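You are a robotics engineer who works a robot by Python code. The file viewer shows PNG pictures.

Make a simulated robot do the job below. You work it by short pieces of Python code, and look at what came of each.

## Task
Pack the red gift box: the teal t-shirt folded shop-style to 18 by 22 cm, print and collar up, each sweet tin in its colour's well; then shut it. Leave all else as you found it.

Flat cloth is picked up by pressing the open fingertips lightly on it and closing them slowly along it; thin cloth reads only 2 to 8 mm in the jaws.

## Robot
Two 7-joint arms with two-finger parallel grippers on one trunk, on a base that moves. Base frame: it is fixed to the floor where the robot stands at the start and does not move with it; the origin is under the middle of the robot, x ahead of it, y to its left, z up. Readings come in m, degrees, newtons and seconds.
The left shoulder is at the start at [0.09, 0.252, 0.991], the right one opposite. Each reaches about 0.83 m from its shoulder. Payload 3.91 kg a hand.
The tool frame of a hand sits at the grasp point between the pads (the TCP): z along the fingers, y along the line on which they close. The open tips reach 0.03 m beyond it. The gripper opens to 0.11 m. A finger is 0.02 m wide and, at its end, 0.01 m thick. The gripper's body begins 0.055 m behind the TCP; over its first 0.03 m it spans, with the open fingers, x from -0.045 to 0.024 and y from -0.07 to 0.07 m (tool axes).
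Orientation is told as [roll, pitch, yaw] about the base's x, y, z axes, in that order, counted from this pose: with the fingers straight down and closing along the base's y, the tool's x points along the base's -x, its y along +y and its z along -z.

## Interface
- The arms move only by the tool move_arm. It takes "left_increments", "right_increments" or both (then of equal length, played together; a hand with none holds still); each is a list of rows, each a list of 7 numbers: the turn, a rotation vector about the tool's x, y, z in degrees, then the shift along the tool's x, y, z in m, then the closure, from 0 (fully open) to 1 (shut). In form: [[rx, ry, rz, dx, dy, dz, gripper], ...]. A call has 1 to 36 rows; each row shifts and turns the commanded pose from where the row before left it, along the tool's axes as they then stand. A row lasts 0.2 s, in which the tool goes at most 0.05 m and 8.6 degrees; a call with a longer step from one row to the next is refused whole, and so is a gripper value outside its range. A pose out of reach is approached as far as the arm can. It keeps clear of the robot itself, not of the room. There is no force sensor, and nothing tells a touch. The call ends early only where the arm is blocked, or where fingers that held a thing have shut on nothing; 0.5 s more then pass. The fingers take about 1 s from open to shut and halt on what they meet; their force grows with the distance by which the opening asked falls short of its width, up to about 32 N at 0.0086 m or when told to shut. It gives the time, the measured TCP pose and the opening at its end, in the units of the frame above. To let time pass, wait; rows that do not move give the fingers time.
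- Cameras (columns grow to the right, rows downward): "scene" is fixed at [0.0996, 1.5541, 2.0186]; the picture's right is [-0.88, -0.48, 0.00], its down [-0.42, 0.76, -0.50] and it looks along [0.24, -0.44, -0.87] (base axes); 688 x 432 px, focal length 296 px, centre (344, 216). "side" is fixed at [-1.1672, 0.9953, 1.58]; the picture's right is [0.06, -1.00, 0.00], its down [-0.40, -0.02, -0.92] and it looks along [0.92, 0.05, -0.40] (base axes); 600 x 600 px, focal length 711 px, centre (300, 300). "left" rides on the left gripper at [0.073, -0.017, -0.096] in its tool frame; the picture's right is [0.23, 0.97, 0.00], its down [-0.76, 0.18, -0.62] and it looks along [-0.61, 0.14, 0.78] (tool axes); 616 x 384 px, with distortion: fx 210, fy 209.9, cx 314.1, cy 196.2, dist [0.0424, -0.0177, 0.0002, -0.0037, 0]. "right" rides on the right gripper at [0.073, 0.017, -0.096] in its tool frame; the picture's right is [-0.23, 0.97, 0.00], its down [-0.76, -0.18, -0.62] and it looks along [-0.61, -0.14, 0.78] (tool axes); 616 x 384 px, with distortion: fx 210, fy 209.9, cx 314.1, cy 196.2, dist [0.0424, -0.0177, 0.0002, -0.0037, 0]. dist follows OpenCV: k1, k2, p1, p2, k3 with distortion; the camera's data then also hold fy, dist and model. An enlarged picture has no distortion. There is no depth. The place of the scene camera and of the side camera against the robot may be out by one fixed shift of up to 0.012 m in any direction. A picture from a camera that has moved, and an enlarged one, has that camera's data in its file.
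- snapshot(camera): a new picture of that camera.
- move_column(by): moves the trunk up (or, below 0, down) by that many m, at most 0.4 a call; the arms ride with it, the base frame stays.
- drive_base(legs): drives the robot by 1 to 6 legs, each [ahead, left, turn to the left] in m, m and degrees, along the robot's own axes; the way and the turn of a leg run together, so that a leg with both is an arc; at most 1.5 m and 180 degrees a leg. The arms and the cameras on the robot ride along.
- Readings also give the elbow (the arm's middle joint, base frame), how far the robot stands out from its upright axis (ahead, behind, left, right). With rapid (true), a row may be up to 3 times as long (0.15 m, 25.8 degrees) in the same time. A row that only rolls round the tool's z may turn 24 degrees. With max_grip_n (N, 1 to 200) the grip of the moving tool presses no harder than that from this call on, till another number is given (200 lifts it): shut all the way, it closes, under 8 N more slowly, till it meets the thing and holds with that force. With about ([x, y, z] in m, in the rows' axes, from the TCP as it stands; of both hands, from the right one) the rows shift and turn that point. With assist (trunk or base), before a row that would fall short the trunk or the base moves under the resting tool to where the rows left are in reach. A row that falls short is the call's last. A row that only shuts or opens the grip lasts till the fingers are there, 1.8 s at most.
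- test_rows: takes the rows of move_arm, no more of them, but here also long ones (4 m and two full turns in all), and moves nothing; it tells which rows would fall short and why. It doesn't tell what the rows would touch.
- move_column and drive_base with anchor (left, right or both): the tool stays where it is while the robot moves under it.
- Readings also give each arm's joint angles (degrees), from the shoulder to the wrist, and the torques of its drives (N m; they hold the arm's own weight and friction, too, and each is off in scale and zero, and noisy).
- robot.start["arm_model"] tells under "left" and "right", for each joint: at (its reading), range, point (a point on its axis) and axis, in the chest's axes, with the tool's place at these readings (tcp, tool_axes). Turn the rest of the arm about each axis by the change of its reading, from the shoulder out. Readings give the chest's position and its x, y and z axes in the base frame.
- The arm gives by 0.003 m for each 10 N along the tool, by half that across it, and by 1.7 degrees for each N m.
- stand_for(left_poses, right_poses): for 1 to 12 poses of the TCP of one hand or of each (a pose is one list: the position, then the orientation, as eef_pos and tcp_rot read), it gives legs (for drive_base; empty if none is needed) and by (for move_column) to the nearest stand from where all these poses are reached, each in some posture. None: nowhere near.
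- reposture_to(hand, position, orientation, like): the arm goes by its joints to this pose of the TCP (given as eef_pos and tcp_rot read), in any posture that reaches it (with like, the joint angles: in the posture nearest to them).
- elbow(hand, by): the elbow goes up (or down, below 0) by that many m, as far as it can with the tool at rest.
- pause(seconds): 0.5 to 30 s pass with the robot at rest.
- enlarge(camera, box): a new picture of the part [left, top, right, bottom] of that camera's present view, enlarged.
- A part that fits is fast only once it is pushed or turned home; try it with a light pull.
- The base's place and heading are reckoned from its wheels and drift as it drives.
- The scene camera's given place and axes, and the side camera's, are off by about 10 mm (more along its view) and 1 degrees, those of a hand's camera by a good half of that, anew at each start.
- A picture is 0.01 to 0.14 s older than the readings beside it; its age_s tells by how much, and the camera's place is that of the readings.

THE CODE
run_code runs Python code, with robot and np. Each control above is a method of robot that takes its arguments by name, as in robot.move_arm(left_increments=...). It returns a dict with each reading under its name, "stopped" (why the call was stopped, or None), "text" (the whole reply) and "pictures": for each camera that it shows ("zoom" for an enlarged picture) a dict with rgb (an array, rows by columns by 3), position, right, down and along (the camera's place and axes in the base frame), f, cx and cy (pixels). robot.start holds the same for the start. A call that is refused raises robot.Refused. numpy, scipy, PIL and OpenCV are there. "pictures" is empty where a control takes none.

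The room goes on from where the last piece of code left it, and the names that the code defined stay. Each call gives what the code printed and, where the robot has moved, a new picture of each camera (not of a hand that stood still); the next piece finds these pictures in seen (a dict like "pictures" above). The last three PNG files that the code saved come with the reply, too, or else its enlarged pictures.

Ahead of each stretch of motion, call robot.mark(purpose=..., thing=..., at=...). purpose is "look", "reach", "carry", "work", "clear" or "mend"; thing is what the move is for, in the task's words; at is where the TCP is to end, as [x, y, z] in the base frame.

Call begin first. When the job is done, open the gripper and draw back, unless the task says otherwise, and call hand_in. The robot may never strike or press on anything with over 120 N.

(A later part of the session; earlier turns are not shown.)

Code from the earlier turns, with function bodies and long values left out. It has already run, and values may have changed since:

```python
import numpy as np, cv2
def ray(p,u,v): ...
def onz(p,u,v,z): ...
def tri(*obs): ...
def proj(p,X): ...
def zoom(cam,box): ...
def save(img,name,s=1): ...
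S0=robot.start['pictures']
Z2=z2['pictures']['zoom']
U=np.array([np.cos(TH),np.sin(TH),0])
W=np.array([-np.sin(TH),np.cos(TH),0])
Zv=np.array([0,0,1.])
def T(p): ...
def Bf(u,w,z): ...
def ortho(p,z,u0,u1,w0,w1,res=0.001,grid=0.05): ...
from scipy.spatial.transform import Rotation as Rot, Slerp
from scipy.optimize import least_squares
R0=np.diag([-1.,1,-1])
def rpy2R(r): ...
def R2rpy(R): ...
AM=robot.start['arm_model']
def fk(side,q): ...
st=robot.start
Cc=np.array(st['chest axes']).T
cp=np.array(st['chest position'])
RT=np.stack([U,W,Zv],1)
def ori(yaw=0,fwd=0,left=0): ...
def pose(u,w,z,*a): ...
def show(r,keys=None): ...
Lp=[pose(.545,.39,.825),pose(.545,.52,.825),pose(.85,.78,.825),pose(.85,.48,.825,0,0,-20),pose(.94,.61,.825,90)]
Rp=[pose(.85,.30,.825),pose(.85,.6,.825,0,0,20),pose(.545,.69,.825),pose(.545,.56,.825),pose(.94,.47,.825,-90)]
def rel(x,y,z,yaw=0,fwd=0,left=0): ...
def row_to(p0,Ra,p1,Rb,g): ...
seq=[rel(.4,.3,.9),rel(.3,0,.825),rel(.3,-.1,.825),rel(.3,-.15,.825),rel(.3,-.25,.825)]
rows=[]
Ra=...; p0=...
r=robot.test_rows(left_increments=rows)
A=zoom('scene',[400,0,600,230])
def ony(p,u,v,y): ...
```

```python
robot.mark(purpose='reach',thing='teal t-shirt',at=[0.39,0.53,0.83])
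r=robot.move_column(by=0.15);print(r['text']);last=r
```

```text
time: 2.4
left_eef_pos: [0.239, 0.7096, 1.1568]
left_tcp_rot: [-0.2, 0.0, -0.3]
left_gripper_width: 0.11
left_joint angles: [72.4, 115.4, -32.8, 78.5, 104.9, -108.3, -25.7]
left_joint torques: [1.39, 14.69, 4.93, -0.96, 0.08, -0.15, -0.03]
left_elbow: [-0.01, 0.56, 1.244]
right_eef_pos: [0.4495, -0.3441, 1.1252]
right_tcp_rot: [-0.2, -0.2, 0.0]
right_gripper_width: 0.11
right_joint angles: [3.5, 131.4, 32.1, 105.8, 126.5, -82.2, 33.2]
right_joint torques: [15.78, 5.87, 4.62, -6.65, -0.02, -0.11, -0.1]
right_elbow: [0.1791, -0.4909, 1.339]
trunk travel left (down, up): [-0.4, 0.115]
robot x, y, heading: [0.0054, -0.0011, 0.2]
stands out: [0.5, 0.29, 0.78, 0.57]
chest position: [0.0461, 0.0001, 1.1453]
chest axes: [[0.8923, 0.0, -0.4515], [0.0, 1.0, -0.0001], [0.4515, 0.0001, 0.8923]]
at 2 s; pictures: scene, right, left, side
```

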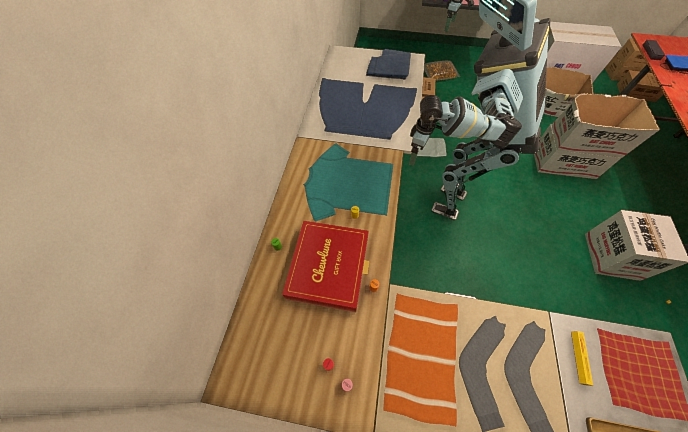

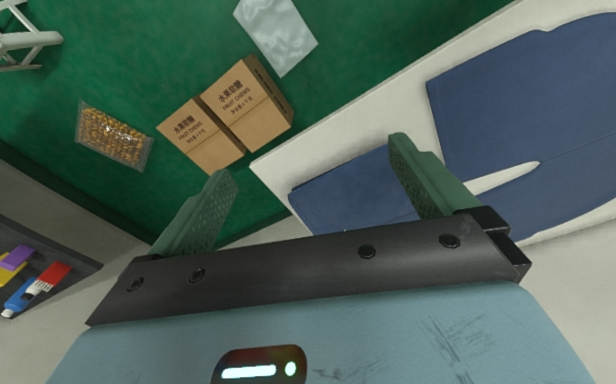

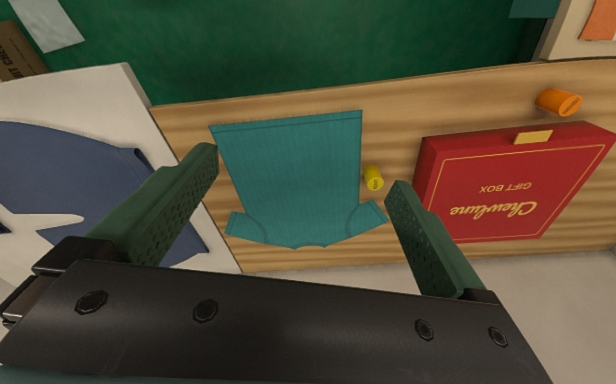

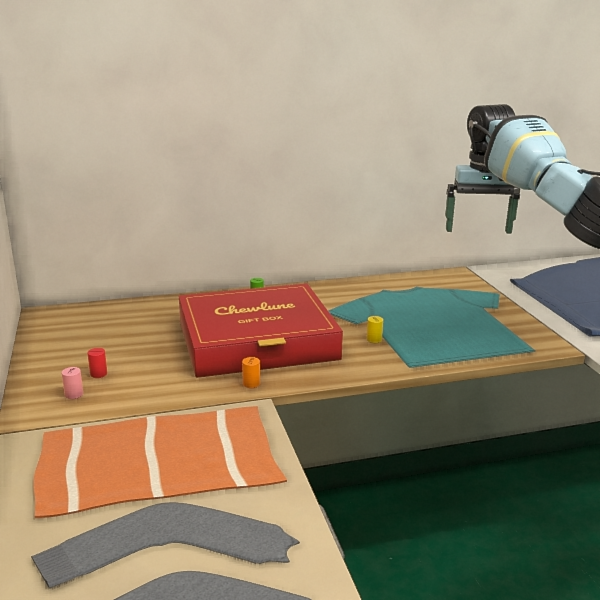

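```python
S1=dict(seen)
L1a=zoom('left',[195,95,405,260]);L1b=zoom('left',[400,70,616,260])
save(L1a,'a.png',1.5);save(L1b,'b.png',1.5)
RNG=np.array(AM['left']['range'])
# fast FK
_M={}
for s in('left','right'):
    m=AM[s];ax=np.array(m['axis']);ax/=np.linalg.norm(ax,axis=1)[:,None]
    K=np.array([[[0,-a[2],a[1]],[a[2],0,-a[0]],[-a[1],a[0],0]] for a in ax])
    _M[s]=(ax,np.array(m['point']),K,K@K,np.array(m['at']),np.array(m['tcp']),np.array(m['tool_axes']).T)
def fk(s,q):
    ax,pt,K,K2,at,tcp,TA=_M[s];d=np.radians(np.asarray(q)-at)
    Rs=np.eye(3)+np.sin(d)[:,None,None]*K+(1-np.cos(d))[:,None,None]*K2
    R=np.eye(3);t=np.zeros(3);P=np.zeros((7,3));A=np.zeros((7,3))
    for i in range(7):
        P[i]=R@pt[i]+t;A[i]=R@ax[i];t=R@(pt[i]-Rs[i]@pt[i])+t;R=R@Rs[i]
    return R@tcp+t,R@TA,P,A
def logR(R): return cv2.Rodrigues(R)[0].ravel()
def ik(s,p,R,q0,iters=60,center=0.0):
    q=np.array(q0,float);mid=RNG.mean(1);half=(RNG[:,1]-RNG[:,0])/2
    for it in range(iters):
        pp,RR,P,A=fk(s,q);e=np.r_[p-pp,0.25*logR(R@RR.T)]
        J=np.vstack([np.cross(A,pp-P).T,0.25*A.T])
        Ji=J.T@np.linalg.inv(J@J.T+1e-4*np.eye(6));dq=Ji@e
        if center and it<iters-10:
            x=(q-mid)/half;g=-center*x**7/np.radians(half)
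            dq+=(np.eye(7)-Ji@J)@g
        m=np.abs(dq).max()
        if m>0.3:dq*=0.3/m
        q=np.clip(q+np.degrees(dq),RNG[:,0],RNG[:,1])
        if not center and np.linalg.norm(e)<1e-4:break
    pp,RR,P,A=fk(s,q)
    return q,np.linalg.norm(np.r_[p-pp,0.25*logR(R@RR.T)]),P
def chest_for(u,w,head=0,h=0.15):
    k=(h)/0.15; bow=np.radians(36.2-9.4*k);x=0.0733-0.0054-0.027*k;z=1.0025+0.1428*k
    Rh=RT@Rot.from_euler('z',head,degrees=True).as_matrix()
    return Bf(u,w,0)+Rh@np.array([x,0,z]),Rh@Rot.from_euler('y',bow).as_matrix()
def margin(q): return np.minimum(q-RNG[:,0],RNG[:,1]-q)
def best(s,ps,ch,seeds=None):
    c,C=ch;p=C.T@(np.array(ps[:3])-c);R=C.T@rpy2R(ps[3:]);out=[]
    for q0 in seeds or [[60,60,-60,80,90,-60,0],[60,60,60,80,-90,-60,0],[60,60,60,80,90,-60,0],[60,60,-60,80,-90,60,0],[60,60,60,80,-90,60,0],[60,60,-60,80,90,60,0],[10,124,38,110,120,-87,38]]:
        q,e,P=ik(s,p,R,q0,60,0.3);out.append((e>0.003,-margin(q).min(),e,q,T(c+C@P[3])))
    out.sort(key=lambda x:(x[0],x[1] if not x[0] else x[2]));return out
ch=chest_for(.28,.54)
for ps in [pose(.545,.39,.825),pose(.545,.52,.825),pose(.85,.78,.825),pose(.85,.48,.825,0,0,-20),pose(.94,.61,.825,90),pose(.94,.61,.825,-90,20)]:
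    print(T(ps[:3]))
    for o in best('left',ps,ch)[:5]: print('   ',round(o[1]),round(o[2],3),o[3].round(),o[4].round(2))
```

```text
[0.545 0.39  0.825]
    -10 0.0 [ 94. -13. -95.  97.  68. -93. 111.] [0.63 0.69 1.01]
    -9 0.0 [ 97. -14. -98.  97.  71. -90. 112.] [0.64 0.68 1.03]
    -9 0.0 [ 101.  -14. -100.   97. -106.   86.  -66.] [0.64 0.68 1.04]
    0 0.029 [  60.  -17.  -72.   97.   31. -115.   88.] [0.52 0.67 0.88]
    0 0.064 [  31.  -23.  -55.   98.  164.  115. -131.] [0.38 0.64 0.84]
[0.545 0.52  0.825]
    -22 0.0 [ 98.   8. -99. 122.  68. -91. 116.] [0.65 0.81 1.02]
    -22 0.0 [ 101.    7. -102.  122.   70.  -87.  117.] [0.66 0.81 1.04]
    -22 0.0 [ 105.    6. -105.  122. -108.   83.  -61.] [0.66 0.8  1.06]
    0 0.066 [  12.  -23.  -41.  123.  139.  115. -167.] [0.28 0.64 0.84]
    0 0.067 [  12.  -23.  -41.  123.  -41. -115.   13.] [0.28 0.64 0.84]
[0.85  0.78  0.825]
    -34 0.0 [ 103.   37.  -89.   81. -100.   81. -136.] [0.61 0.97 1.07]
    -30 0.0 [ 98.  37. -81.  81.  76. -85.  44.] [0.61 0.97 1.05]
    -23 0.0 [ 90.  35. -68.  81.  68. -92.  41.] [0.6  0.96 1.02]
    -1 0.0 [-59. 146.  60.  81.  99. -64.  45.] [0.63 0.95 1.15]
    0 0.008 [  66.  -13.   15.   81.  -22. -115.  -14.] [0.57 0.72 0.9 ]
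[0.85  0.48  0.825]
    -27 0.0 [  99.    4.  -83.   61.  -97.   69. -126.] [0.66 0.78 1.04]
    -26 0.0 [ 94.   3. -74.  61.  75. -74.  53.] [0.65 0.78 1.01]
    -23 0.0 [ 87.   0. -62.  61.  63. -81.  50.] [0.64 0.77 0.99]
    -17 0.0 [ 80.  -6. -44.  61.  46. -90.  44.] [0.61 0.74 0.95]
    0 0.138 [  68.  -23.   -4.   65. -164.  100.  172.] [0.56 0.66 0.92]
[0.94  0.61  0.825]
    -17 0.0 [ 104.   -6.  -84.   22. -101.   81.  -62.] [0.66 0.73 1.07]
    -16 0.0 [ 102.   -7.  -74.   22. -112.   83.  -62.] [0.66 0.73 1.06]
    -16 0.0 [101.  -7. -69.  22.  63. -84. 117.] [0.66 0.72 1.06]
    -12 0.0 [ 96. -11. -34.  22.  28. -89. 112.] [0.65 0.71 1.05]
    -4 0.0 [ 95. -19.  10.  22. -16. -90. 104.] [0.64 0.69 1.04]
[0.94  0.61  0.825]
    -34 0.0 [ 98.  11. -81.  61.  56. -73. -37.] [0.66 0.82 1.03]
    -32 0.0 [ 115.    9. -114.   61.   82.  -57.  -30.] [0.67 0.81 1.11]
    -31 0.0 [  93.    9.  -71.   61. -133.   78.  139.] [0.65 0.82 1.01]
    -31 0.0 [  96.   10.  -77.   61. -127.   75.  141.] [0.65 0.82 1.03]
    -29 0.0 [ 86.   6. -55.  61.  34. -84. -48.] [0.63 0.8  0.98]
at 2 s; pictures: a.png, b.png
```

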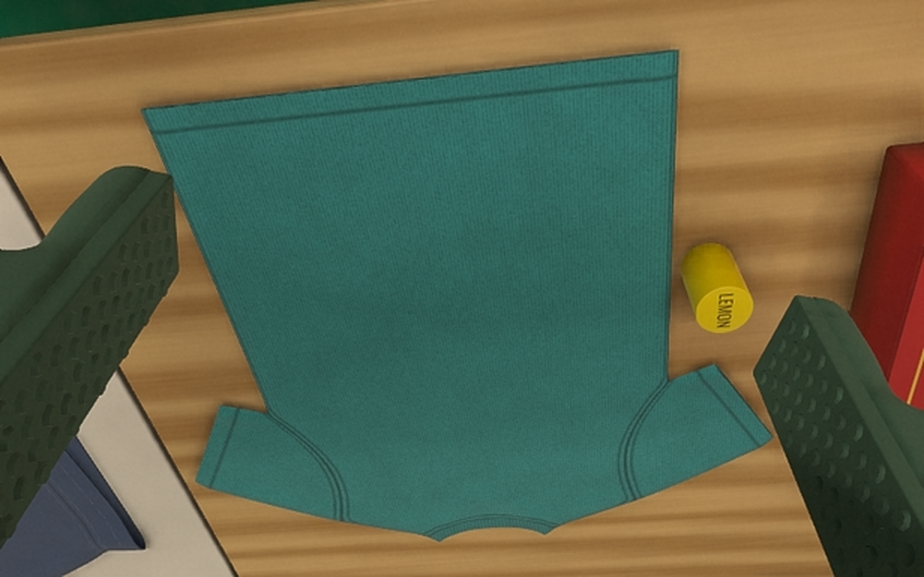

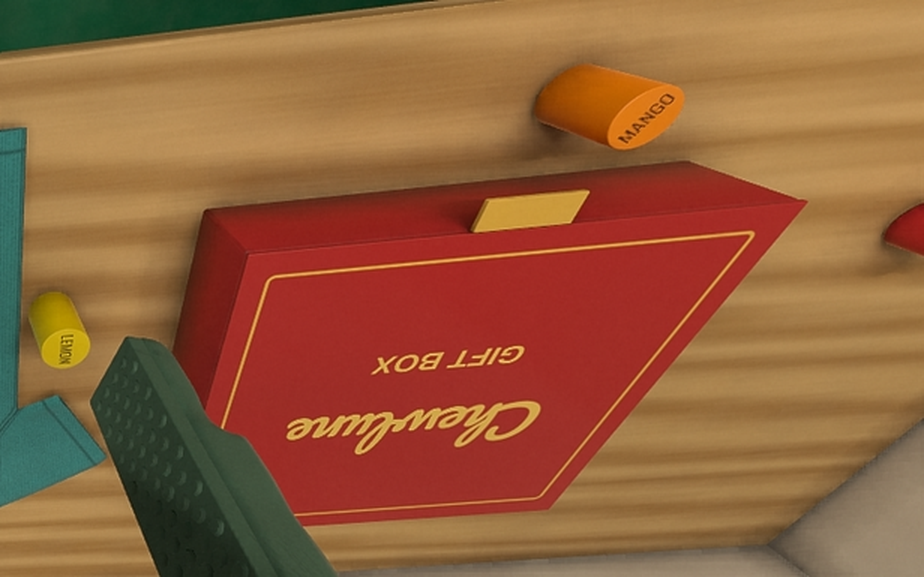

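```python
def toolpose(r,s): return np.array(r[s+'_eef_pos']),rpy2R(r[s+'_tcp_rot'])
def draw_pts(im,p,X,col=(255,0,0),s=1,r=3):
    for u,v in proj(p,X): cv2.circle(im,(int(round(u*s)),int(round(v*s))),r,col,-1)
def draw_line(im,p,X,col=(255,0,0),s=1,closed=False):
    px=(proj(p,X)*s).round().astype(np.int32);cv2.polylines(im,[px],closed,col,1,cv2.LINE_AA)
FZ={}
tiles=[]
for s in('left','right'):
    p,R=toolpose(last,s);row=[]
    for sg in(-1,1):
        c=proj(seen[s],p+R@np.array([0,sg*0.058,0.012]))[0]
        z=zoom(s,[int(c[0]-62),int(c[1]-45),int(c[0]+62),int(c[1]+45)]);FZ[s,sg]=z
        im=z['rgb'].copy()
        X=np.array([[.01,sg*.055,-.03],[.01,sg*.055,.03],[-.01,sg*.055,.03],[-.01,sg*.055,-.03]])
        draw_line(im,z,p+X@R.T,(255,255,0))
        X=np.array([[.01,sg*.055,.03],[.01,sg*.065,.03],[.01,sg*.065,0]])
        draw_line(im,z,p+X@R.T,(255,0,0))
        row.append(im)
    tiles.append(np.hstack(row))
    cam=seen[s];print(s,R.T@(cam['position']-p),R.T@cam['right'],R.T@cam['down'],R.T@cam['along'])
save(tiles[0],'a.png',1.3);save(tiles[1],'b.png',1.3)
```

```text
left [ 0.0736 -0.0178 -0.0958] [ 0.228   0.9736 -0.0009] [-0.763   0.178  -0.6213] [-0.6048  0.1424  0.7836]
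right [ 0.0727  0.0175 -0.0953] [-0.2259  0.9741 -0.0001] [-0.7632 -0.1771 -0.6214] [-0.6054 -0.1403  0.7835]
at 2 s; pictures: a.png, b.png
```

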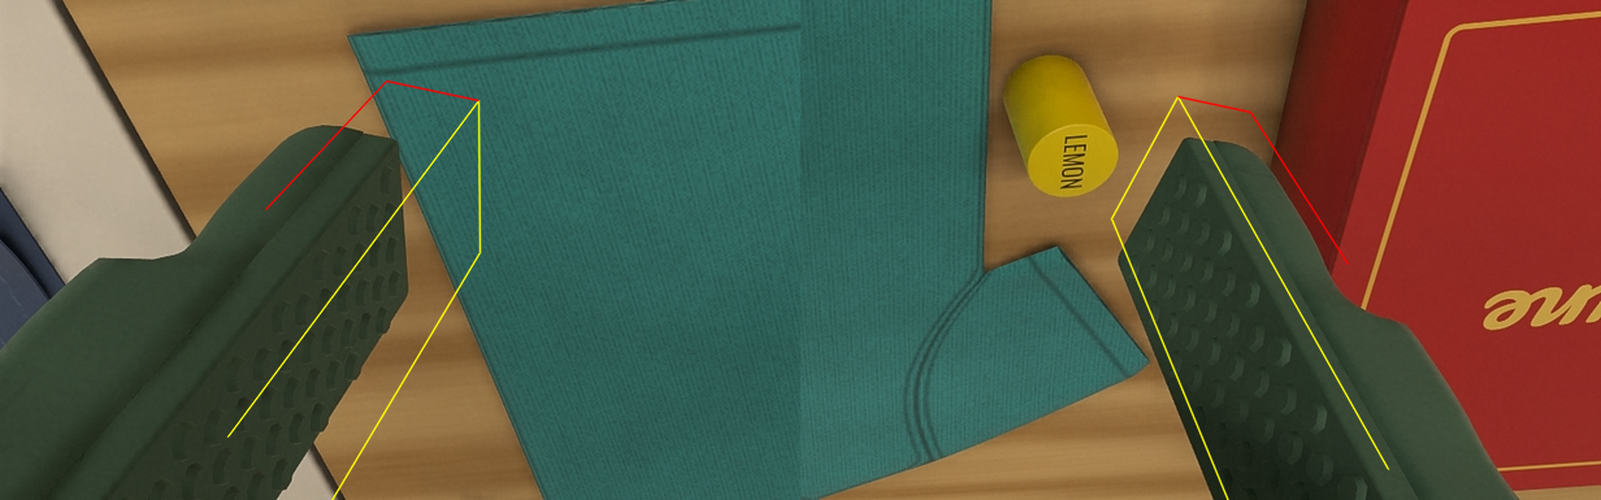

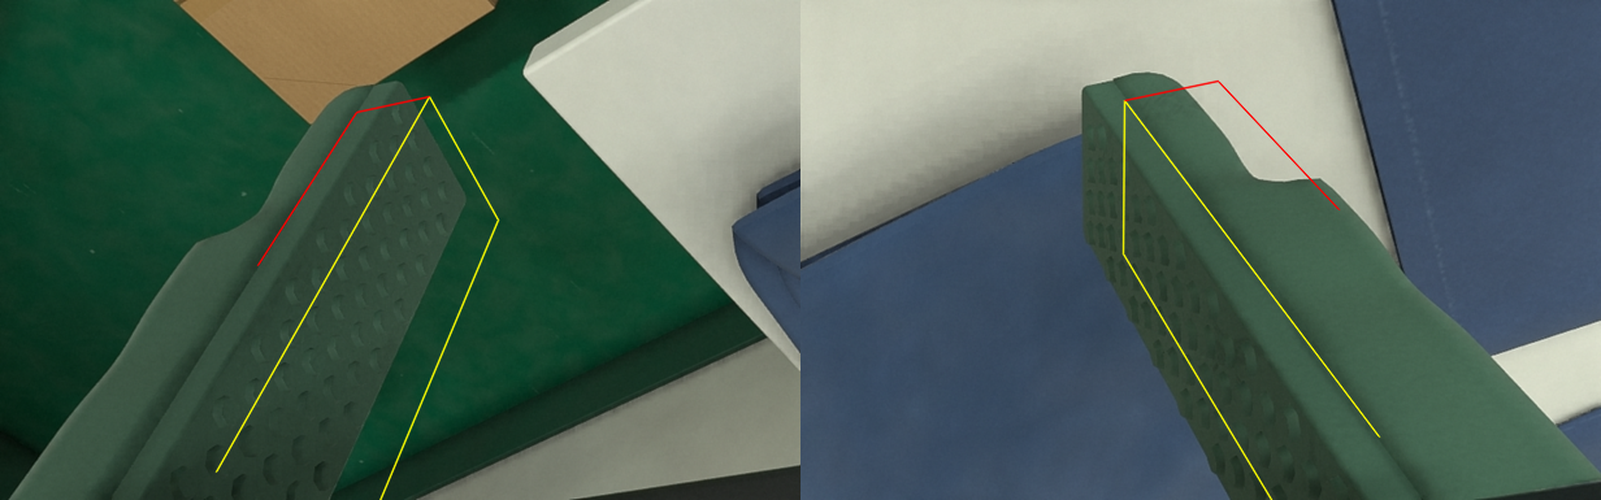

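```python
FOBS={'left':[(FZ['left',-1],(.01,-.055,.03),399/1.3,137/1.3),(FZ['left',-1],(-.01,-.055,.03),409/1.3,293/1.3),(FZ['left',1],(.01,.055,.03),(1186-800.8)/1.3,138/1.3),(FZ['left',1],(-.01,.055,.03),(1117-800.8)/1.3,260/1.3)],
'right':[(FZ['right',-1],(.01,-.055,.03),402/1.3,80/1.3),(FZ['right',-1],(-.01,-.055,.03),467/1.3,202/1.3),(FZ['right',1],(.01,.055,.03),(1083-800.8)/1.3,86/1.3),(FZ['right',1],(-.01,.055,.03),(1084-800.8)/1.3,243/1.3)]}
r_pre=last
def leg_to(r,u,w,head=0):
    x,y,h=r['robot x, y, heading'];D=Bf(u,w,0)[:2]-np.array([x,y]);th=np.radians(19+head-h)
    a=-np.radians(h)-th/2;v=np.array([[np.cos(a),-np.sin(a)],[np.sin(a),np.cos(a)]])@D/np.sinc(th/2/np.pi)
    return [float(v[0]),float(v[1]),float(np.degrees(th))]
lg=leg_to(last,0.27,0.54);print(lg)
robot.mark(purpose='reach',thing='teal t-shirt',at=[0.39,0.53,0.83])
last=robot.drive_base(legs=[lg]);print(last['text']);print(T(list(last['robot x, y, heading'][:2])+[0]))
```

```text
[0.17381622177590997, 0.5814369415666678, 18.8]
time: 8.2
left_eef_pos: [0.074, 1.3602, 1.1581]
left_tcp_rot: [-0.1, -0.1, 18.6]
left_gripper_width: 0.11
left_joint angles: [72.4, 115.4, -32.7, 78.4, 105.0, -108.3, -25.8]
left_joint torques: [1.33, 14.2, 3.66, -0.15, 0.07, 0.05, 0.05]
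left_elbow: [-0.1131, 1.138, 1.2439]
right_eef_pos: [0.6151, 0.4311, 1.1258]
right_tcp_rot: [-0.1, -0.3, 18.9]
right_gripper_width: 0.11
right_joint angles: [3.7, 131.2, 32.1, 105.9, 126.4, -82.2, 33.2]
right_joint torques: [15.37, 6.09, 4.58, -6.2, -0.02, -0.02, -0.01]
right_elbow: [0.4061, 0.2039, 1.3391]
trunk travel left (down, up): [-0.4, 0.115]
robot x, y, heading: [0.0803, 0.6141, 19.0]
stands out: [0.5, 0.29, 0.78, 0.57]
chest position: [0.122, 0.6264, 1.1451]
chest axes: [[0.844, 0.2897, -0.4514], [-0.3245, 0.9459, 0.0003], [0.4271, 0.1462, 0.8923]]
[0.2759 0.5545 0.    ]
at 8 s; pictures: scene, right, left, side
```

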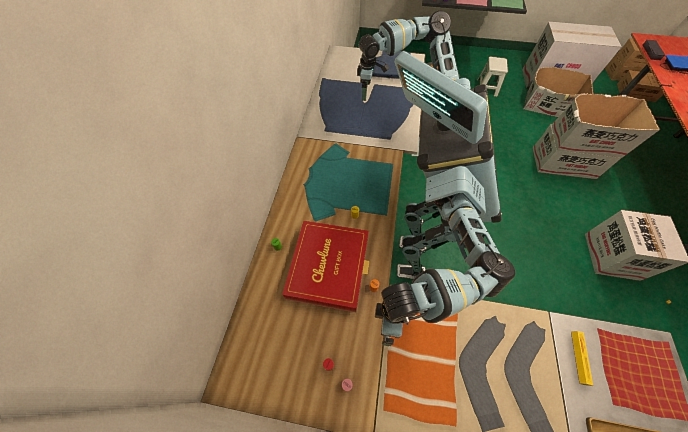

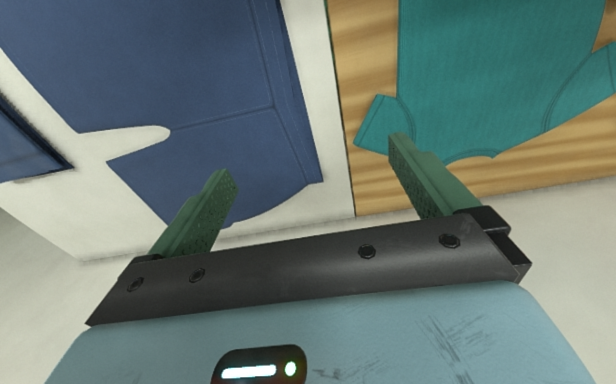

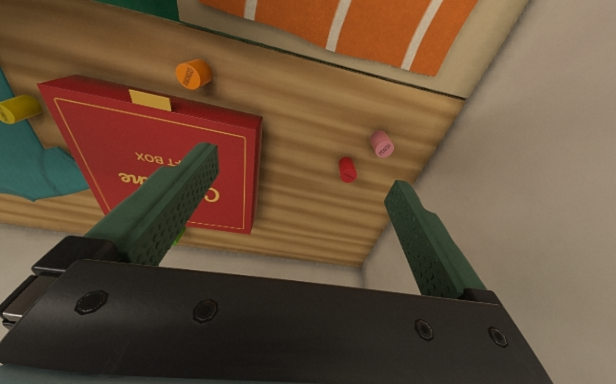

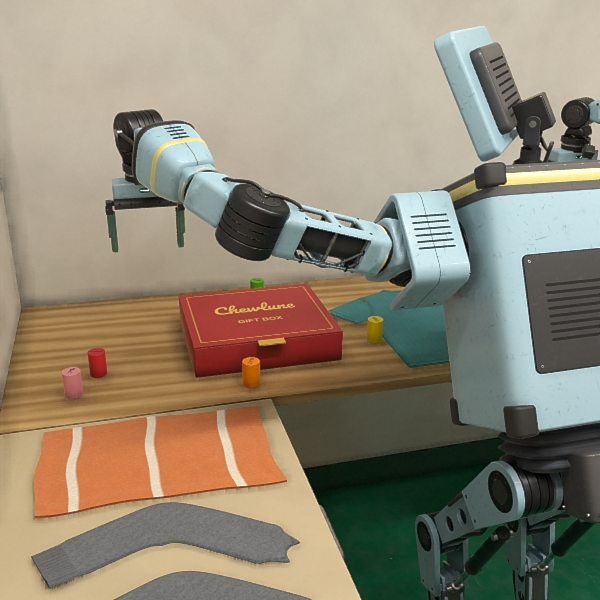

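```python
S2=dict(seen);r2=last
L2a=zoom('left',[0,50,290,240]);L2b=zoom('left',[220,80,480,280]);R2a=zoom('right',[330,20,616,225])
save(L2a,'a.png',1.5);save(L2b,'b.png',1.5);save(R2a,'c.png',1.5)
```

```text
at 8 s; pictures: a.png, b.png, c.png
```

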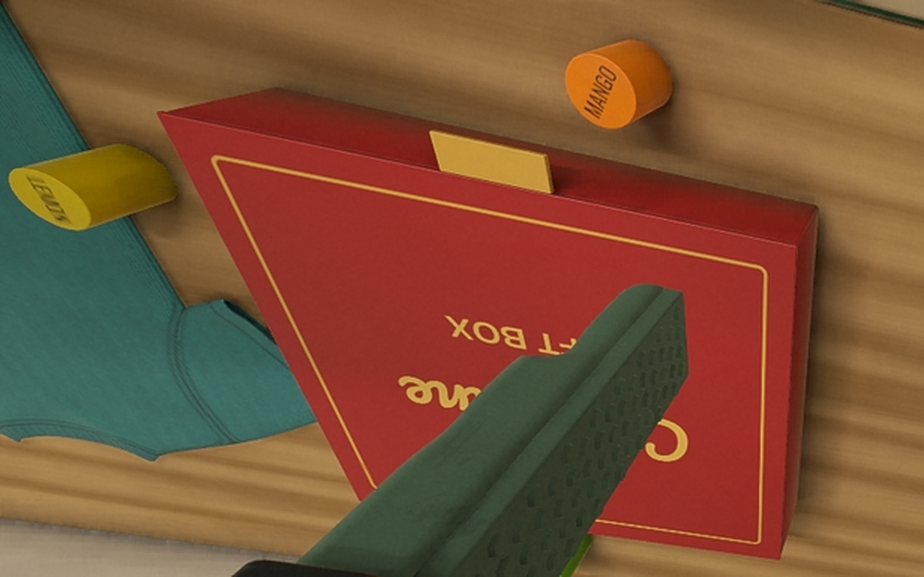

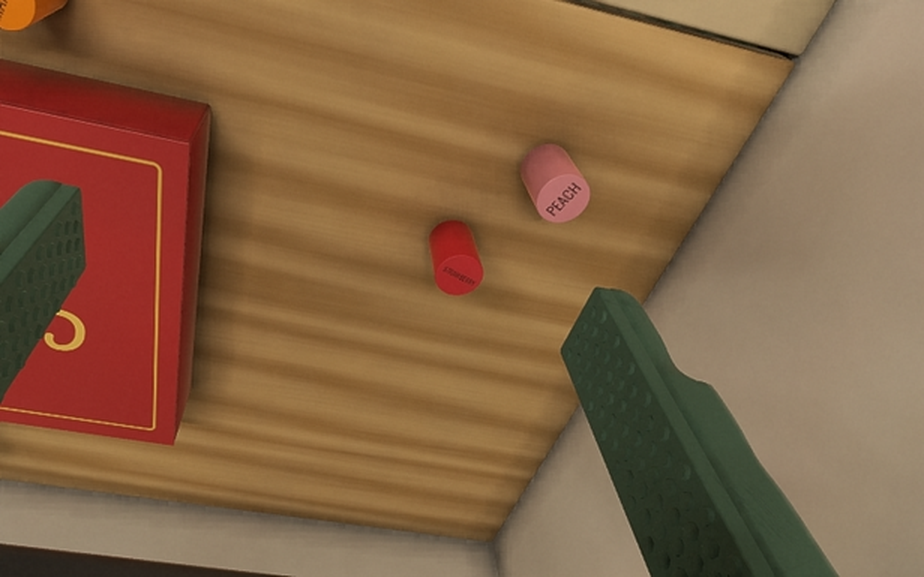

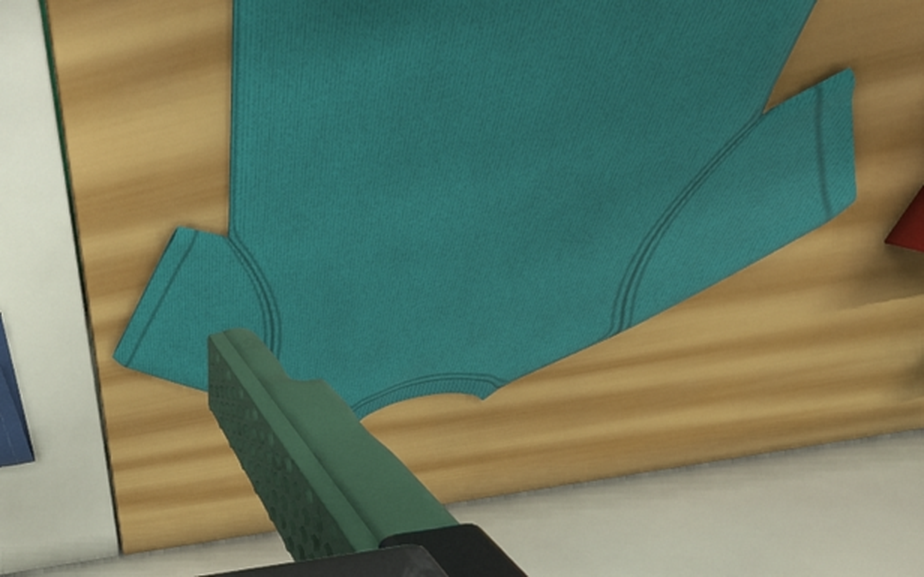

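```python
SCa=zoom('scene',[295,135,405,225]);SCb=zoom('scene',[265,215,390,315]);SCc=zoom('scene',[190,330,400,432])
SDa=zoom('side',[0,290,200,440]);SDb=zoom('side',[170,250,390,410])
save(SCc,'a.png',1.5);save(SDa,'b.png',1.5);save(SDb,'c.png',1.5)
```

```text
at 8 s; pictures: a.png, b.png, c.png
```

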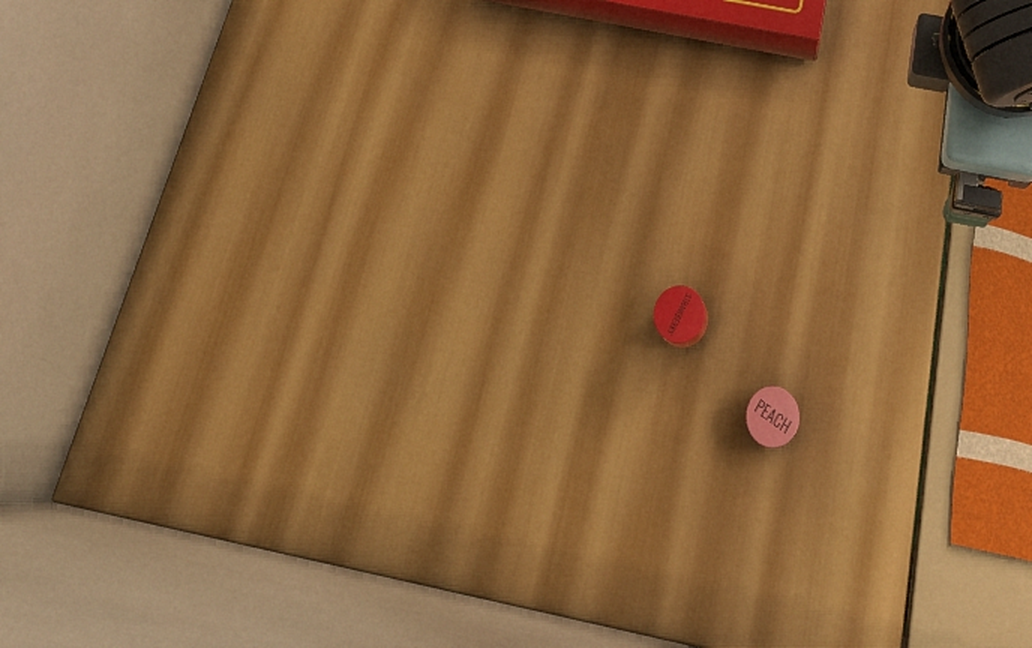

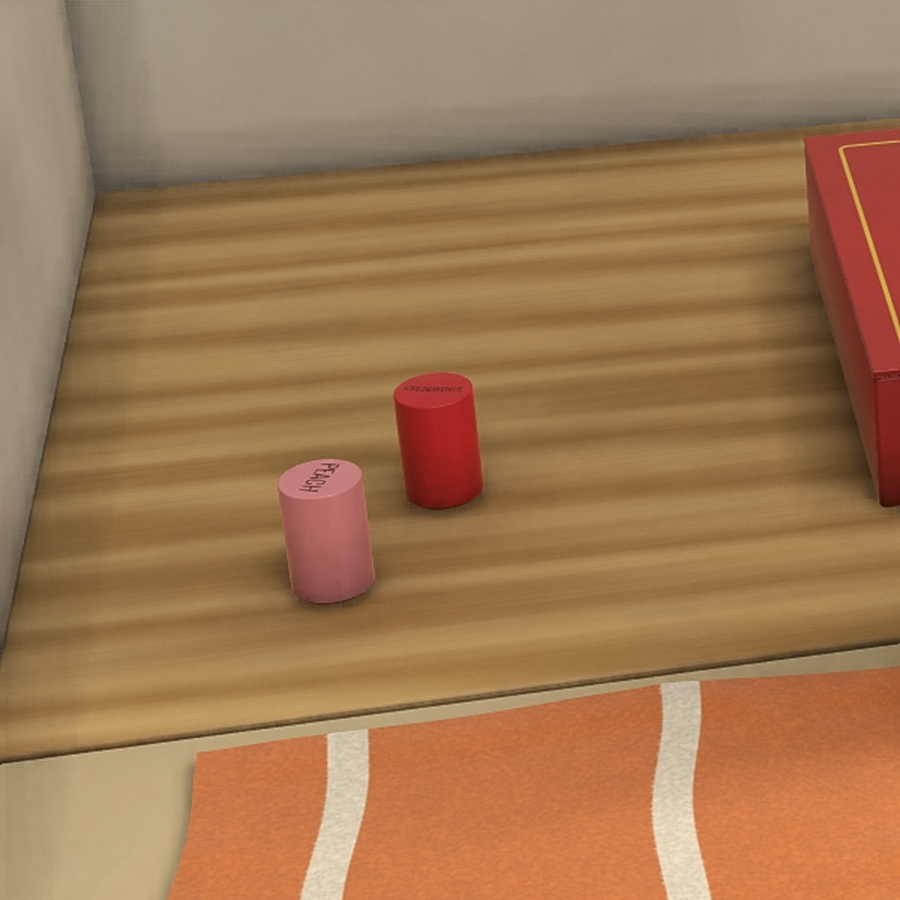

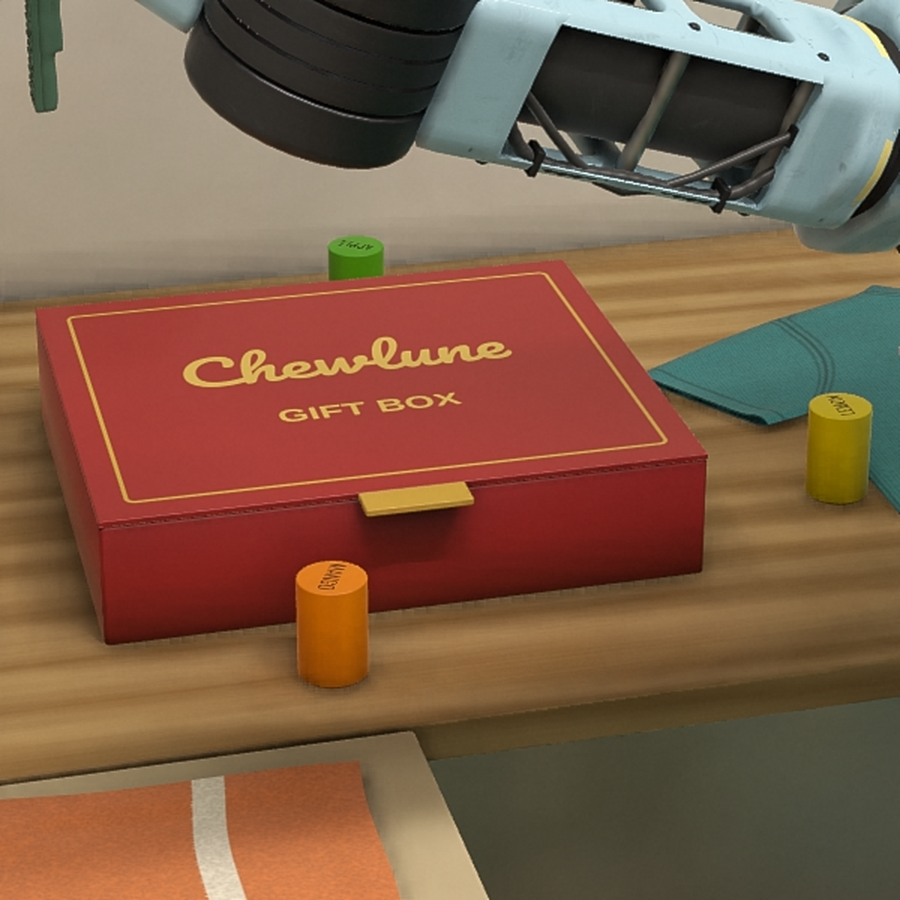

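```python
OBS=[]  # (cam, pic, stand, name, u, v, sigma_px)
def add(cam,pic,stand,s,d,sig=1.0):
    for k,(u,v) in d.items(): OBS.append((cam,pic,stand,k,u/s,v/s,sig))
add('scene',SCa,0,1.5,dict(hemL=(782,579),hemR=(829,208),collarL=(179,355),collarR=(216,241),slvLin=(413,571),slvRin=(515,127),pitL=(405,524),pitR=(493,162),slvRout=(414,60),slvLout=(264,623),yellow=(553.5,536),tFR=(897,114),tBR=(133,16),boxBR=(181,617)),1.5)
add('scene',SCb,0,1.5,dict(boxBR=(361,37),boxFR=(783,102),boxFL=(707,601),boxBL=(223,516),green=(179,172),orange=(822,443),tabR=(788,297),tabL=(775,384)))
add('scene',SCc,0,1.5,dict(red=(680,314),pink=(773,416),tBL=(53,500)))
add('side',SDa,0,1.5,dict(red=(433.5,390),pink=(320,478),boxBL=(805,138),tBL=(96,197)))
add('side',SDb,0,1.5,dict(boxBL=(37,310),boxBR=(563,261),boxFR=(708,454),boxFL=(98,521),green=(356,244.5),orange=(331.5,577),yellow=(840.5,406),tabL=(366,511),tabR=(473,500),bFL=(106,644),bFR=(703,572)))
add('side',Z2,0,1,dict(hemL=(238,413),hemR=(542,375),collarL=(173,229),collarR=(260,220),tBR=(375,172)),1.5)
add('left',L1a,0,1.5,dict(hemR=(142,109),hemL=(678,50),slvRin=(221,405),pitR=(268,411),slvRout=(196,482),collarR=(441,542),collarL=(547,534),slvLin=(714,364),pitL=(669,379),slvLout=(773,437),yellow=(724,309.5)),1.5)
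add('left',L1b,0,1.5,dict(boxFR=(247,254),boxFL=(807,201),boxBL=(550,509),tabR=(485,199),tabL=(589,191),orange=(647,116),yellow=(66,349),bFR=(205,209),bFL=(688,161)),1.5)
add('left',S0['left'],0,1,dict(hemL=(379,141)),1)
add('left',L2a,1,1.5,dict(boxFR=(159,112),boxFL=(797,246),boxBL=(780,558),tabR=(430,131),tabL=(548,155),orange=(599,91),yellow=(50,199),collarL=(154,461),collarR=(19,441),bFL=(818,205),bFR=(277,87)),1.5)
add('left',L2b,1,1.5,dict(red=(459.5,275),pink=(564,198),boxFL=(190,143),boxBL=(174,444),tBL=(494,541)),1.5)
add('right',R2a,1,1.5,dict(slvRin=(178,227),pitR=(229,236),slvRout=(113,357),collarL=(484,400),pitL=(765,110),slvLin=(852,69),slvLout=(857,199),boxBR=(885,242),tBR=(121,554)),1.5)
# finger observations: (cam,pic,tool pos,tool R,point in tool frame,u,v)
FO=[]
for s in('left','right'):
    p,R=toolpose(r_pre,s)
    for z,X,u,v in FOBS[s]: FO.append((s,z,p,R,np.array(X),u,v))
CAMS=['scene','side','left','right']
def rodr(v): return cv2.Rodrigues(np.asarray(v,float))[0]
def corr(pic,c6,drift=None,extra=None):
    A=np.stack([pic['right'],pic['down'],pic['along']],1);u_,_,vt=np.linalg.svd(A);A=u_@vt
    o=np.array(pic['position'])+A@c6[:3];A=A@rodr(c6[3:])
    if extra is not None: o=o+extra[:3];A=rodr(extra[3:])@A
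    if drift is not None:
        Rz=rodr([0,0,drift[2]]);c=np.array([.3,.8,0]);o=Rz@(o-c)+c+np.array([drift[0],drift[1],0]);A=Rz@A
    q=dict(pic);q.update(position=o,right=A[:,0],down=A[:,1],along=A[:,2]);return q
CUR=1
LEVEL={'tab':(['tFR','tBR','tBL','bFL','bFR'],0,0.001),'cloth':(['hemL','hemR','collarL','collarR','slvLin','slvRin','pitL','pitR','slvRout','slvLout'],0.003,0.0015)}
ZT_PRIOR=None
def bundle(verbose=True):
    global CAL,DRIFT,PTS,ZT,VIEW
    names=sorted({o[3] for o in OBS});views=sorted({(o[0],tuple(np.round(o[1]['position'],3))) for o in OBS if o[0] in('left','right')})
    X0=[]
    for n in names:
        ob=[(o[1],o[4],o[5]) for o in OBS if o[3]==n]
        X0.append(tri(*ob)[0] if len({tuple(np.round(b[0]['position'],2)) for b in ob})>1 else onz(*ob[0],0.795))
    ns=CUR
    def unpack(x):
        cal={c:x[6*i:6*i+6] for i,c in enumerate(CAMS)};k=24
        dr=[x[k+3*i:k+3*i+3] for i in range(ns)]+[np.zeros(3)];k+=3*ns
        vw={v:x[k+6*i:k+6*i+6] for i,v in enumerate(views)};k+=6*len(views)
        pts={n:x[k+3*i:k+3*i+3] for i,n in enumerate(names)};k+=3*len(names)
        return cal,dr,vw,pts,x[k:]
    groups={}
    for o in OBS: groups.setdefault(id(o[1]),[]).append(o)
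    def res(x,det=False):
        cal,dr,vw,pts,ex=unpack(x);r=[];D=[]
        for g in groups.values():
            c,pic,sd=g[0][:3]
            q=corr(pic,cal[c],dr[sd],vw.get((c,tuple(np.round(pic['position'],3)))))
            e=proj(q,np.array([pts[o[3]] for o in g]))-np.array([[o[4],o[5]] for o in g])
            r+=list((e/np.array([[o[6]] for o in g])).ravel());D+=[(c,o[3],ee.round(1)) for o,ee in zip(g,e)]
        for s,z,p,R,X,u,v in FO:
            Xs=X+np.array([np.sign(X[0])*ex[3],np.sign(X[1])*ex[4],ex[5]])
            e=proj(corr(z,cal[s]),p+R@Xs)[0]-[u,v];r+=list(e/3);D.append((s,'finger',e.round(1)))
        for c in CAMS: r+=list(cal[c]/(np.array([.012]*3+[.017]*3) if c in('scene','side') else np.array([.005]*3+[.009]*3)))
        for i in range(ns): r+=list((dr[i]-dr[i+1])/[.012,.012,.015])
        for v in vw.values(): r+=list(v/([.002]*3+[.004]*3))
        for ns_,off,sg in LEVEL.values(): r+=[(pts[n][2]-ex[0]-off)/sg for n in ns_ if n in pts]
        r+=[(pts[n][2]-ex[1])/.0005 for n in('boxFL','boxFR','boxBL','boxBR')]
        r+=[(pts[n][2]-ex[2])/.0005 for n in('red','pink','green','orange','yellow')]
        r+=list(ex[3:6]/0.0007)
        if ZT_PRIOR: r.append((ex[0]-ZT_PRIOR)/0.001)
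        return D if det else np.array(r)
    x0=np.r_[np.zeros(24+3*ns+6*len(views)),np.ravel(X0),.795,.87,.85,0,0,0]
    s=least_squares(res,x0,x_scale=0.01,loss='soft_l1',f_scale=2,max_nfev=30)
    CAL,DRIFT,VIEW,PTS,ex=unpack(s.x);ZT=ex[0]
    if verbose:
        print('cost',s.cost,'n',len(s.fun),'levels',ex)
        for c in CAMS: print(c,CAL[c][:3]*1000,np.degrees(CAL[c][3:]))
        print('drift',DRIFT)
        for k,v in VIEW.items(): print(k[0],(v[:3]*1000).round(1),np.degrees(v[3:]).round(2))
        for n in names: print(n,T(PTS[n]))
        print([d for d in res(s.x,True) if np.abs(d[2]).max()>2.5])
bundle()
```

```text
cost 168.30226142286094 n 276 levels [ 0.7836  0.8581  0.841  -0.0001  0.0003 -0.0002]
scene [ 3.0108  9.2583 -5.163 ] [ 0.7892 -0.526   0.1991]
side [ 1.5437 10.7956 -1.8865] [ 0.0995  0.0021 -0.6017]
left [ 3.5707 -6.8992 10.6401] [-0.387  -0.0941  0.3769]
right [ 2.4694  1.0603 -2.5389] [-0.502   0.625   0.0251]
drift [array([0.001 , 0.0102, 0.0036]), array([0., 0., 0.])]
left [ 0.2 -0.4 -0.2] [ 0.02 -0.02  0.05]
left [-0.  -0.1 -0.1] [-0.01  0.01 -0.  ]
left [0.4 0.3 0.8] [-0.01 -0.08 -0.06]
right [-0.2  0.1 -0.2] [ 0.18 -0.07 -0.06]
bFL [0.6101 1.1756 0.7837]
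bFR [0.6092 0.8348 0.7836]
boxBL [0.9068 1.1758 0.8584]
boxBR [0.9074 0.8333 0.8574]
boxFL [0.6093 1.1759 0.8584]
boxFR [0.6092 0.8342 0.8581]
collarL [0.9819 0.5857 0.7865]
collarR [0.9807 0.4777 0.7864]
green [1.008  0.9502 0.8411]
hemL [0.5336 0.6978 0.7864]
hemR [0.5329 0.3677 0.7859]
orange [0.5513 1.0618 0.841 ]
pink [0.6002 1.4352 0.8408]
pitL [0.7928 0.6995 0.7874]
pitR [0.7924 0.3642 0.7861]
red [0.6781 1.3835 0.8409]
slvLin [0.7795 0.7365 0.7891]
slvLout [0.8682 0.7931 0.7887]
slvRin [0.7797 0.328  0.7867]
slvRout [0.8699 0.2717 0.7866]
tBL [1.1033 1.5797 0.7827]
tBR [1.1036 0.2567 0.7833]
tFR [0.4904 0.2616 0.7836]
tabL [0.5872 1.0353 0.8584]
tabR [0.5871 0.9753 0.8576]
yellow [0.6867 0.7238 0.841 ]
[('right', 'boxBR', array([82.8, 21.3])), ('right', 'finger', array([-0. , -4.6]))]
at 8 s; pictures: none, as the robot has not moved
```

```python
OBS=[(o if not(o[0]=='right' and o[3]=='boxBR') else (o[0],o[1],o[2],'bBR')+o[4:]) for o in OBS]
LEVEL['tab'][0].append('bBR')
bundle()
def chest(r): return np.array(r['chest position']),np.array(r['chest axes']).T
def jpath(s,q0,q1,r,n=10):
    c,C=chest(r)
    for t in np.linspace(0,1,n+1):
        p,R,P,_=fk(s,np.array(q0)*(1-t)+t*np.array(q1));print(round(t,1),T(c+C@p).round(3),'dir',T(C@R[:,2]).round(2),'elbow',T(c+C@P[3]).round(2))
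ch=chest(last)
seed=[[98,10,-90,90,70,-90,60]]
for s,ps in(('left',pose(.56,.40,.92,0,10)),('right',pose(.84,.30,.92,0,10))):
    o=best(s,ps,ch,seed)[0];print(s,o);jpath(s,last[s+'_joint angles'],o[3],last)
```

```text
cost 26.42724913999708 n 277 levels [ 0.7806  0.8568  0.8391 -0.0001  0.0003 -0.0001]
scene [ 0.1748  8.7997 -9.2617] [ 0.6915 -0.4568  0.2165]
side [-0.3019 11.039  -7.5325] [ 0.0646  0.0019 -0.5702]
left [ 3.5147 -6.6486 10.7008] [-0.2771 -0.08    0.4393]
right [ 4.2922  1.4467 -2.2274] [-0.3122  0.0192 -0.1707]
drift [array([0.0006, 0.0064, 0.0026]), array([0., 0., 0.])]
left [ 0.1 -0.8  0. ] [ 0.03 -0.03 -0.02]
left [-0.3 -0.2 -0.2] [-0.02  0.02  0.  ]
left [0.7 0.1 0.4] [ 0.01 -0.06 -0.05]
right [-0.1  0.6 -0.2] [ 0.05 -0.05 -0.06]
bBR [0.9071 0.8311 0.7806]
bFL [0.6101 1.1749 0.7813]
bFR [0.6086 0.8325 0.7811]
boxBL [0.9076 1.1746 0.8569]
boxBR [0.9071 0.832  0.8568]
boxFL [0.6092 1.1751 0.857 ]
boxFR [0.6083 0.8321 0.8567]
collarL [0.9822 0.5813 0.783 ]
collarR [0.9806 0.4736 0.7835]
green [1.0088 0.948  0.8392]
hemL [0.5324 0.6951 0.7837]
hemR [0.531  0.3637 0.7832]
orange [0.5508 1.0606 0.8391]
pink [0.6006 1.4356 0.839 ]
pitL [0.793  0.6951 0.7832]
pitR [0.7912 0.3604 0.7833]
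red [0.6787 1.3835 0.839 ]
slvLin [0.7799 0.7322 0.7846]
slvLout [0.8691 0.7884 0.7837]
slvRin [0.7784 0.3242 0.784 ]
slvRout [0.8687 0.2675 0.7837]
tBL [1.1064 1.58   0.78  ]
tBR [1.1032 0.2521 0.7803]
tFR [0.488  0.2573 0.7806]
tabL [0.5868 1.0339 0.8566]
tabR [0.5866 0.9736 0.8558]
yellow [0.686  0.7211 0.8391]
[('right', 'finger', array([ 0.4, -3.8]))]
left (np.False_, np.float64(-6.519845824702351), np.float64(1.3597399555105182e-16), array([119.3321, -16.4802, -96.3324, 102.5192,  82.0665, -87.4892,
       119.6381]), array([0.6478, 0.6811, 1.1463]))
0.0 [0.513 1.262 1.158] dir [ 0. -0. -1.] elbow [0.26 1.11 1.24]
0.1 [0.585 1.226 1.07 ] dir [-0.02 -0.13 -0.99] elbow [0.31 1.13 1.19]
0.2 [0.658 1.159 1.002] dir [-0.06 -0.21 -0.98] elbow [0.37 1.14 1.14]
0.3 [0.723 1.065 0.956] dir [-0.11 -0.26 -0.96] elbow [0.44 1.12 1.1 ]
0.4 [0.77  0.954 0.931] dir [-0.14 -0.26 -0.95] elbow [0.5  1.09 1.07]
0.5 [0.793 0.834 0.923] dir [-0.16 -0.24 -0.96] elbow [0.56 1.04 1.06]
0.6 [0.789 0.715 0.927] dir [-0.16 -0.19 -0.97] elbow [0.61 0.98 1.07]
0.7 [0.759 0.606 0.935] dir [-0.12 -0.14 -0.98] elbow [0.65 0.91 1.08]
0.8 [0.705 0.513 0.939] dir [-0.04 -0.08 -1.  ] elbow [0.67 0.83 1.1 ]
0.9 [0.636 0.444 0.936] dir [ 0.06 -0.03 -1.  ] elbow [0.67 0.76 1.12]
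1.0 [0.56 0.4  0.92] dir [ 0.17  0.   -0.98] elbow [0.65 0.68 1.15]
right (np.False_, np.float64(-32.451429038385896), np.float64(1.249000902703301e-16), array([111.8715,  45.9302, -87.9779,  96.5646,  78.6203, -82.5486,
        51.1277]), array([0.5887, 0.082 , 1.1151]))
0.0 [0.722 0.208 1.126] dir [ 0.01 -0.   -1.  ] elbow [0.45 0.06 1.34]
0.1 [0.711 0.129 1.123] dir [ 0.08  0.02 -1.  ] elbow [0.4  0.03 1.31]
0.2 [0.696 0.07  1.1  ] dir [ 0.12  0.07 -0.99] elbow [ 0.37 -0.    1.28]
0.3 [0.686 0.037 1.06 ] dir [ 0.14  0.13 -0.98] elbow [ 0.35 -0.02  1.23]
0.4 [0.688 0.031 1.012] dir [ 0.15  0.2  -0.97] elbow [ 0.35 -0.03  1.18]
0.5 [0.703 0.051 0.965] dir [ 0.14  0.26 -0.96] elbow [ 0.37 -0.03  1.13]
0.6 [0.728 0.091 0.929] dir [ 0.11  0.29 -0.95] elbow [ 0.4  -0.02  1.09]
0.7 [0.759 0.144 0.907] dir [ 0.09  0.29 -0.95] elbow [ 0.45 -0.01  1.07]
0.8 [0.789 0.201 0.899] dir [ 0.08  0.24 -0.97] elbow [0.5  0.02 1.07]
0.9 [0.816 0.255 0.904] dir [ 0.1   0.14 -0.98] elbow [0.55 0.05 1.08]
1.0 [0.84 0.3  0.92] dir [ 0.17 -0.   -0.98] elbow [0.59 0.08 1.12]
at 8 s; pictures: none, as the robot has not moved
```

```python
for s,ps in(('left',pose(.547,.387,.81)),('left',pose(.547,.39,.91)),('left',pose(.547,.50,.81,0,0,-38)),('right',pose(.866,.294,.81)),('right',pose(.866,.294,.91)),('right',pose(.866,.575,.815,0,15,-20))):
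    o=best(s,ps,ch,seed)[0];print(s,o[2].round(4),o[3].round(),o[4].round(2))
ps=pose(.862,.294,.91);o=best('right',ps,ch,seed)[0]
robot.mark(purpose='reach',thing='teal t-shirt',at=Bf(.866,.294,.81).tolist())
last=robot.reposture_to(hand='right',position=ps[:3],orientation=ps[3:],like=o[3].tolist());print(last['text'])
```

```text
left 0.0 [ 95. -16. -98.  92.  69. -89. 110.] [0.63 0.68 1.02]
left 0.0 [115. -17. -95.  98.  88. -86. 115.] [0.65 0.68 1.13]
left 0.0 [ 71.  26. -85. 129.  44. -65.  97.] [0.56 0.92 0.91]
right 0.0 [101.  36. -88.  74.  80. -80.  39.] [0.61 0.13 1.06]
right 0.0 [114.  39. -92.  80.  88. -86.  41.] [0.61 0.12 1.12]
right 0.0 [103. -10. -97.  50.  60. -89.  62.] [0.65 0.39 1.06]
time: 13.0
left_eef_pos: [0.074, 1.3608, 1.1576]
left_tcp_rot: [-0.2, 0.0, 18.6]
left_gripper_width: 0.11
left_joint angles: [73.0, 115.0, -32.9, 78.5, 104.4, -108.7, -25.6]
left_joint torques: [1.36, 13.52, 4.61, -0.19, 0.09, -0.05, -0.02]
left_elbow: [-0.1129, 1.1391, 1.242]
right_eef_pos: [0.7198, 0.5589, 0.91]
right_tcp_rot: [-0.1, 0.3, 18.8]
right_gripper_width: 0.11
right_joint angles: [111.2, 39.0, -87.6, 80.3, 86.0, -88.5, 41.4]
right_joint torques: [24.66, 0.84, 5.83, 0.75, 0.07, -0.11, -0.06]
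right_elbow: [0.542, 0.3079, 1.1121]
trunk travel left (down, up): [-0.4, 0.115]
robot x, y, heading: [0.0803, 0.6143, 19.0]
stands out: [0.64, 0.29, 0.78, 0.51]
chest position: [0.1217, 0.627, 1.1463]
chest axes: [[0.8447, 0.2897, -0.45], [-0.3245, 0.9459, -0.0001], [0.4256, 0.1461, 0.893]]
at 13 s; pictures: scene, right, side
```

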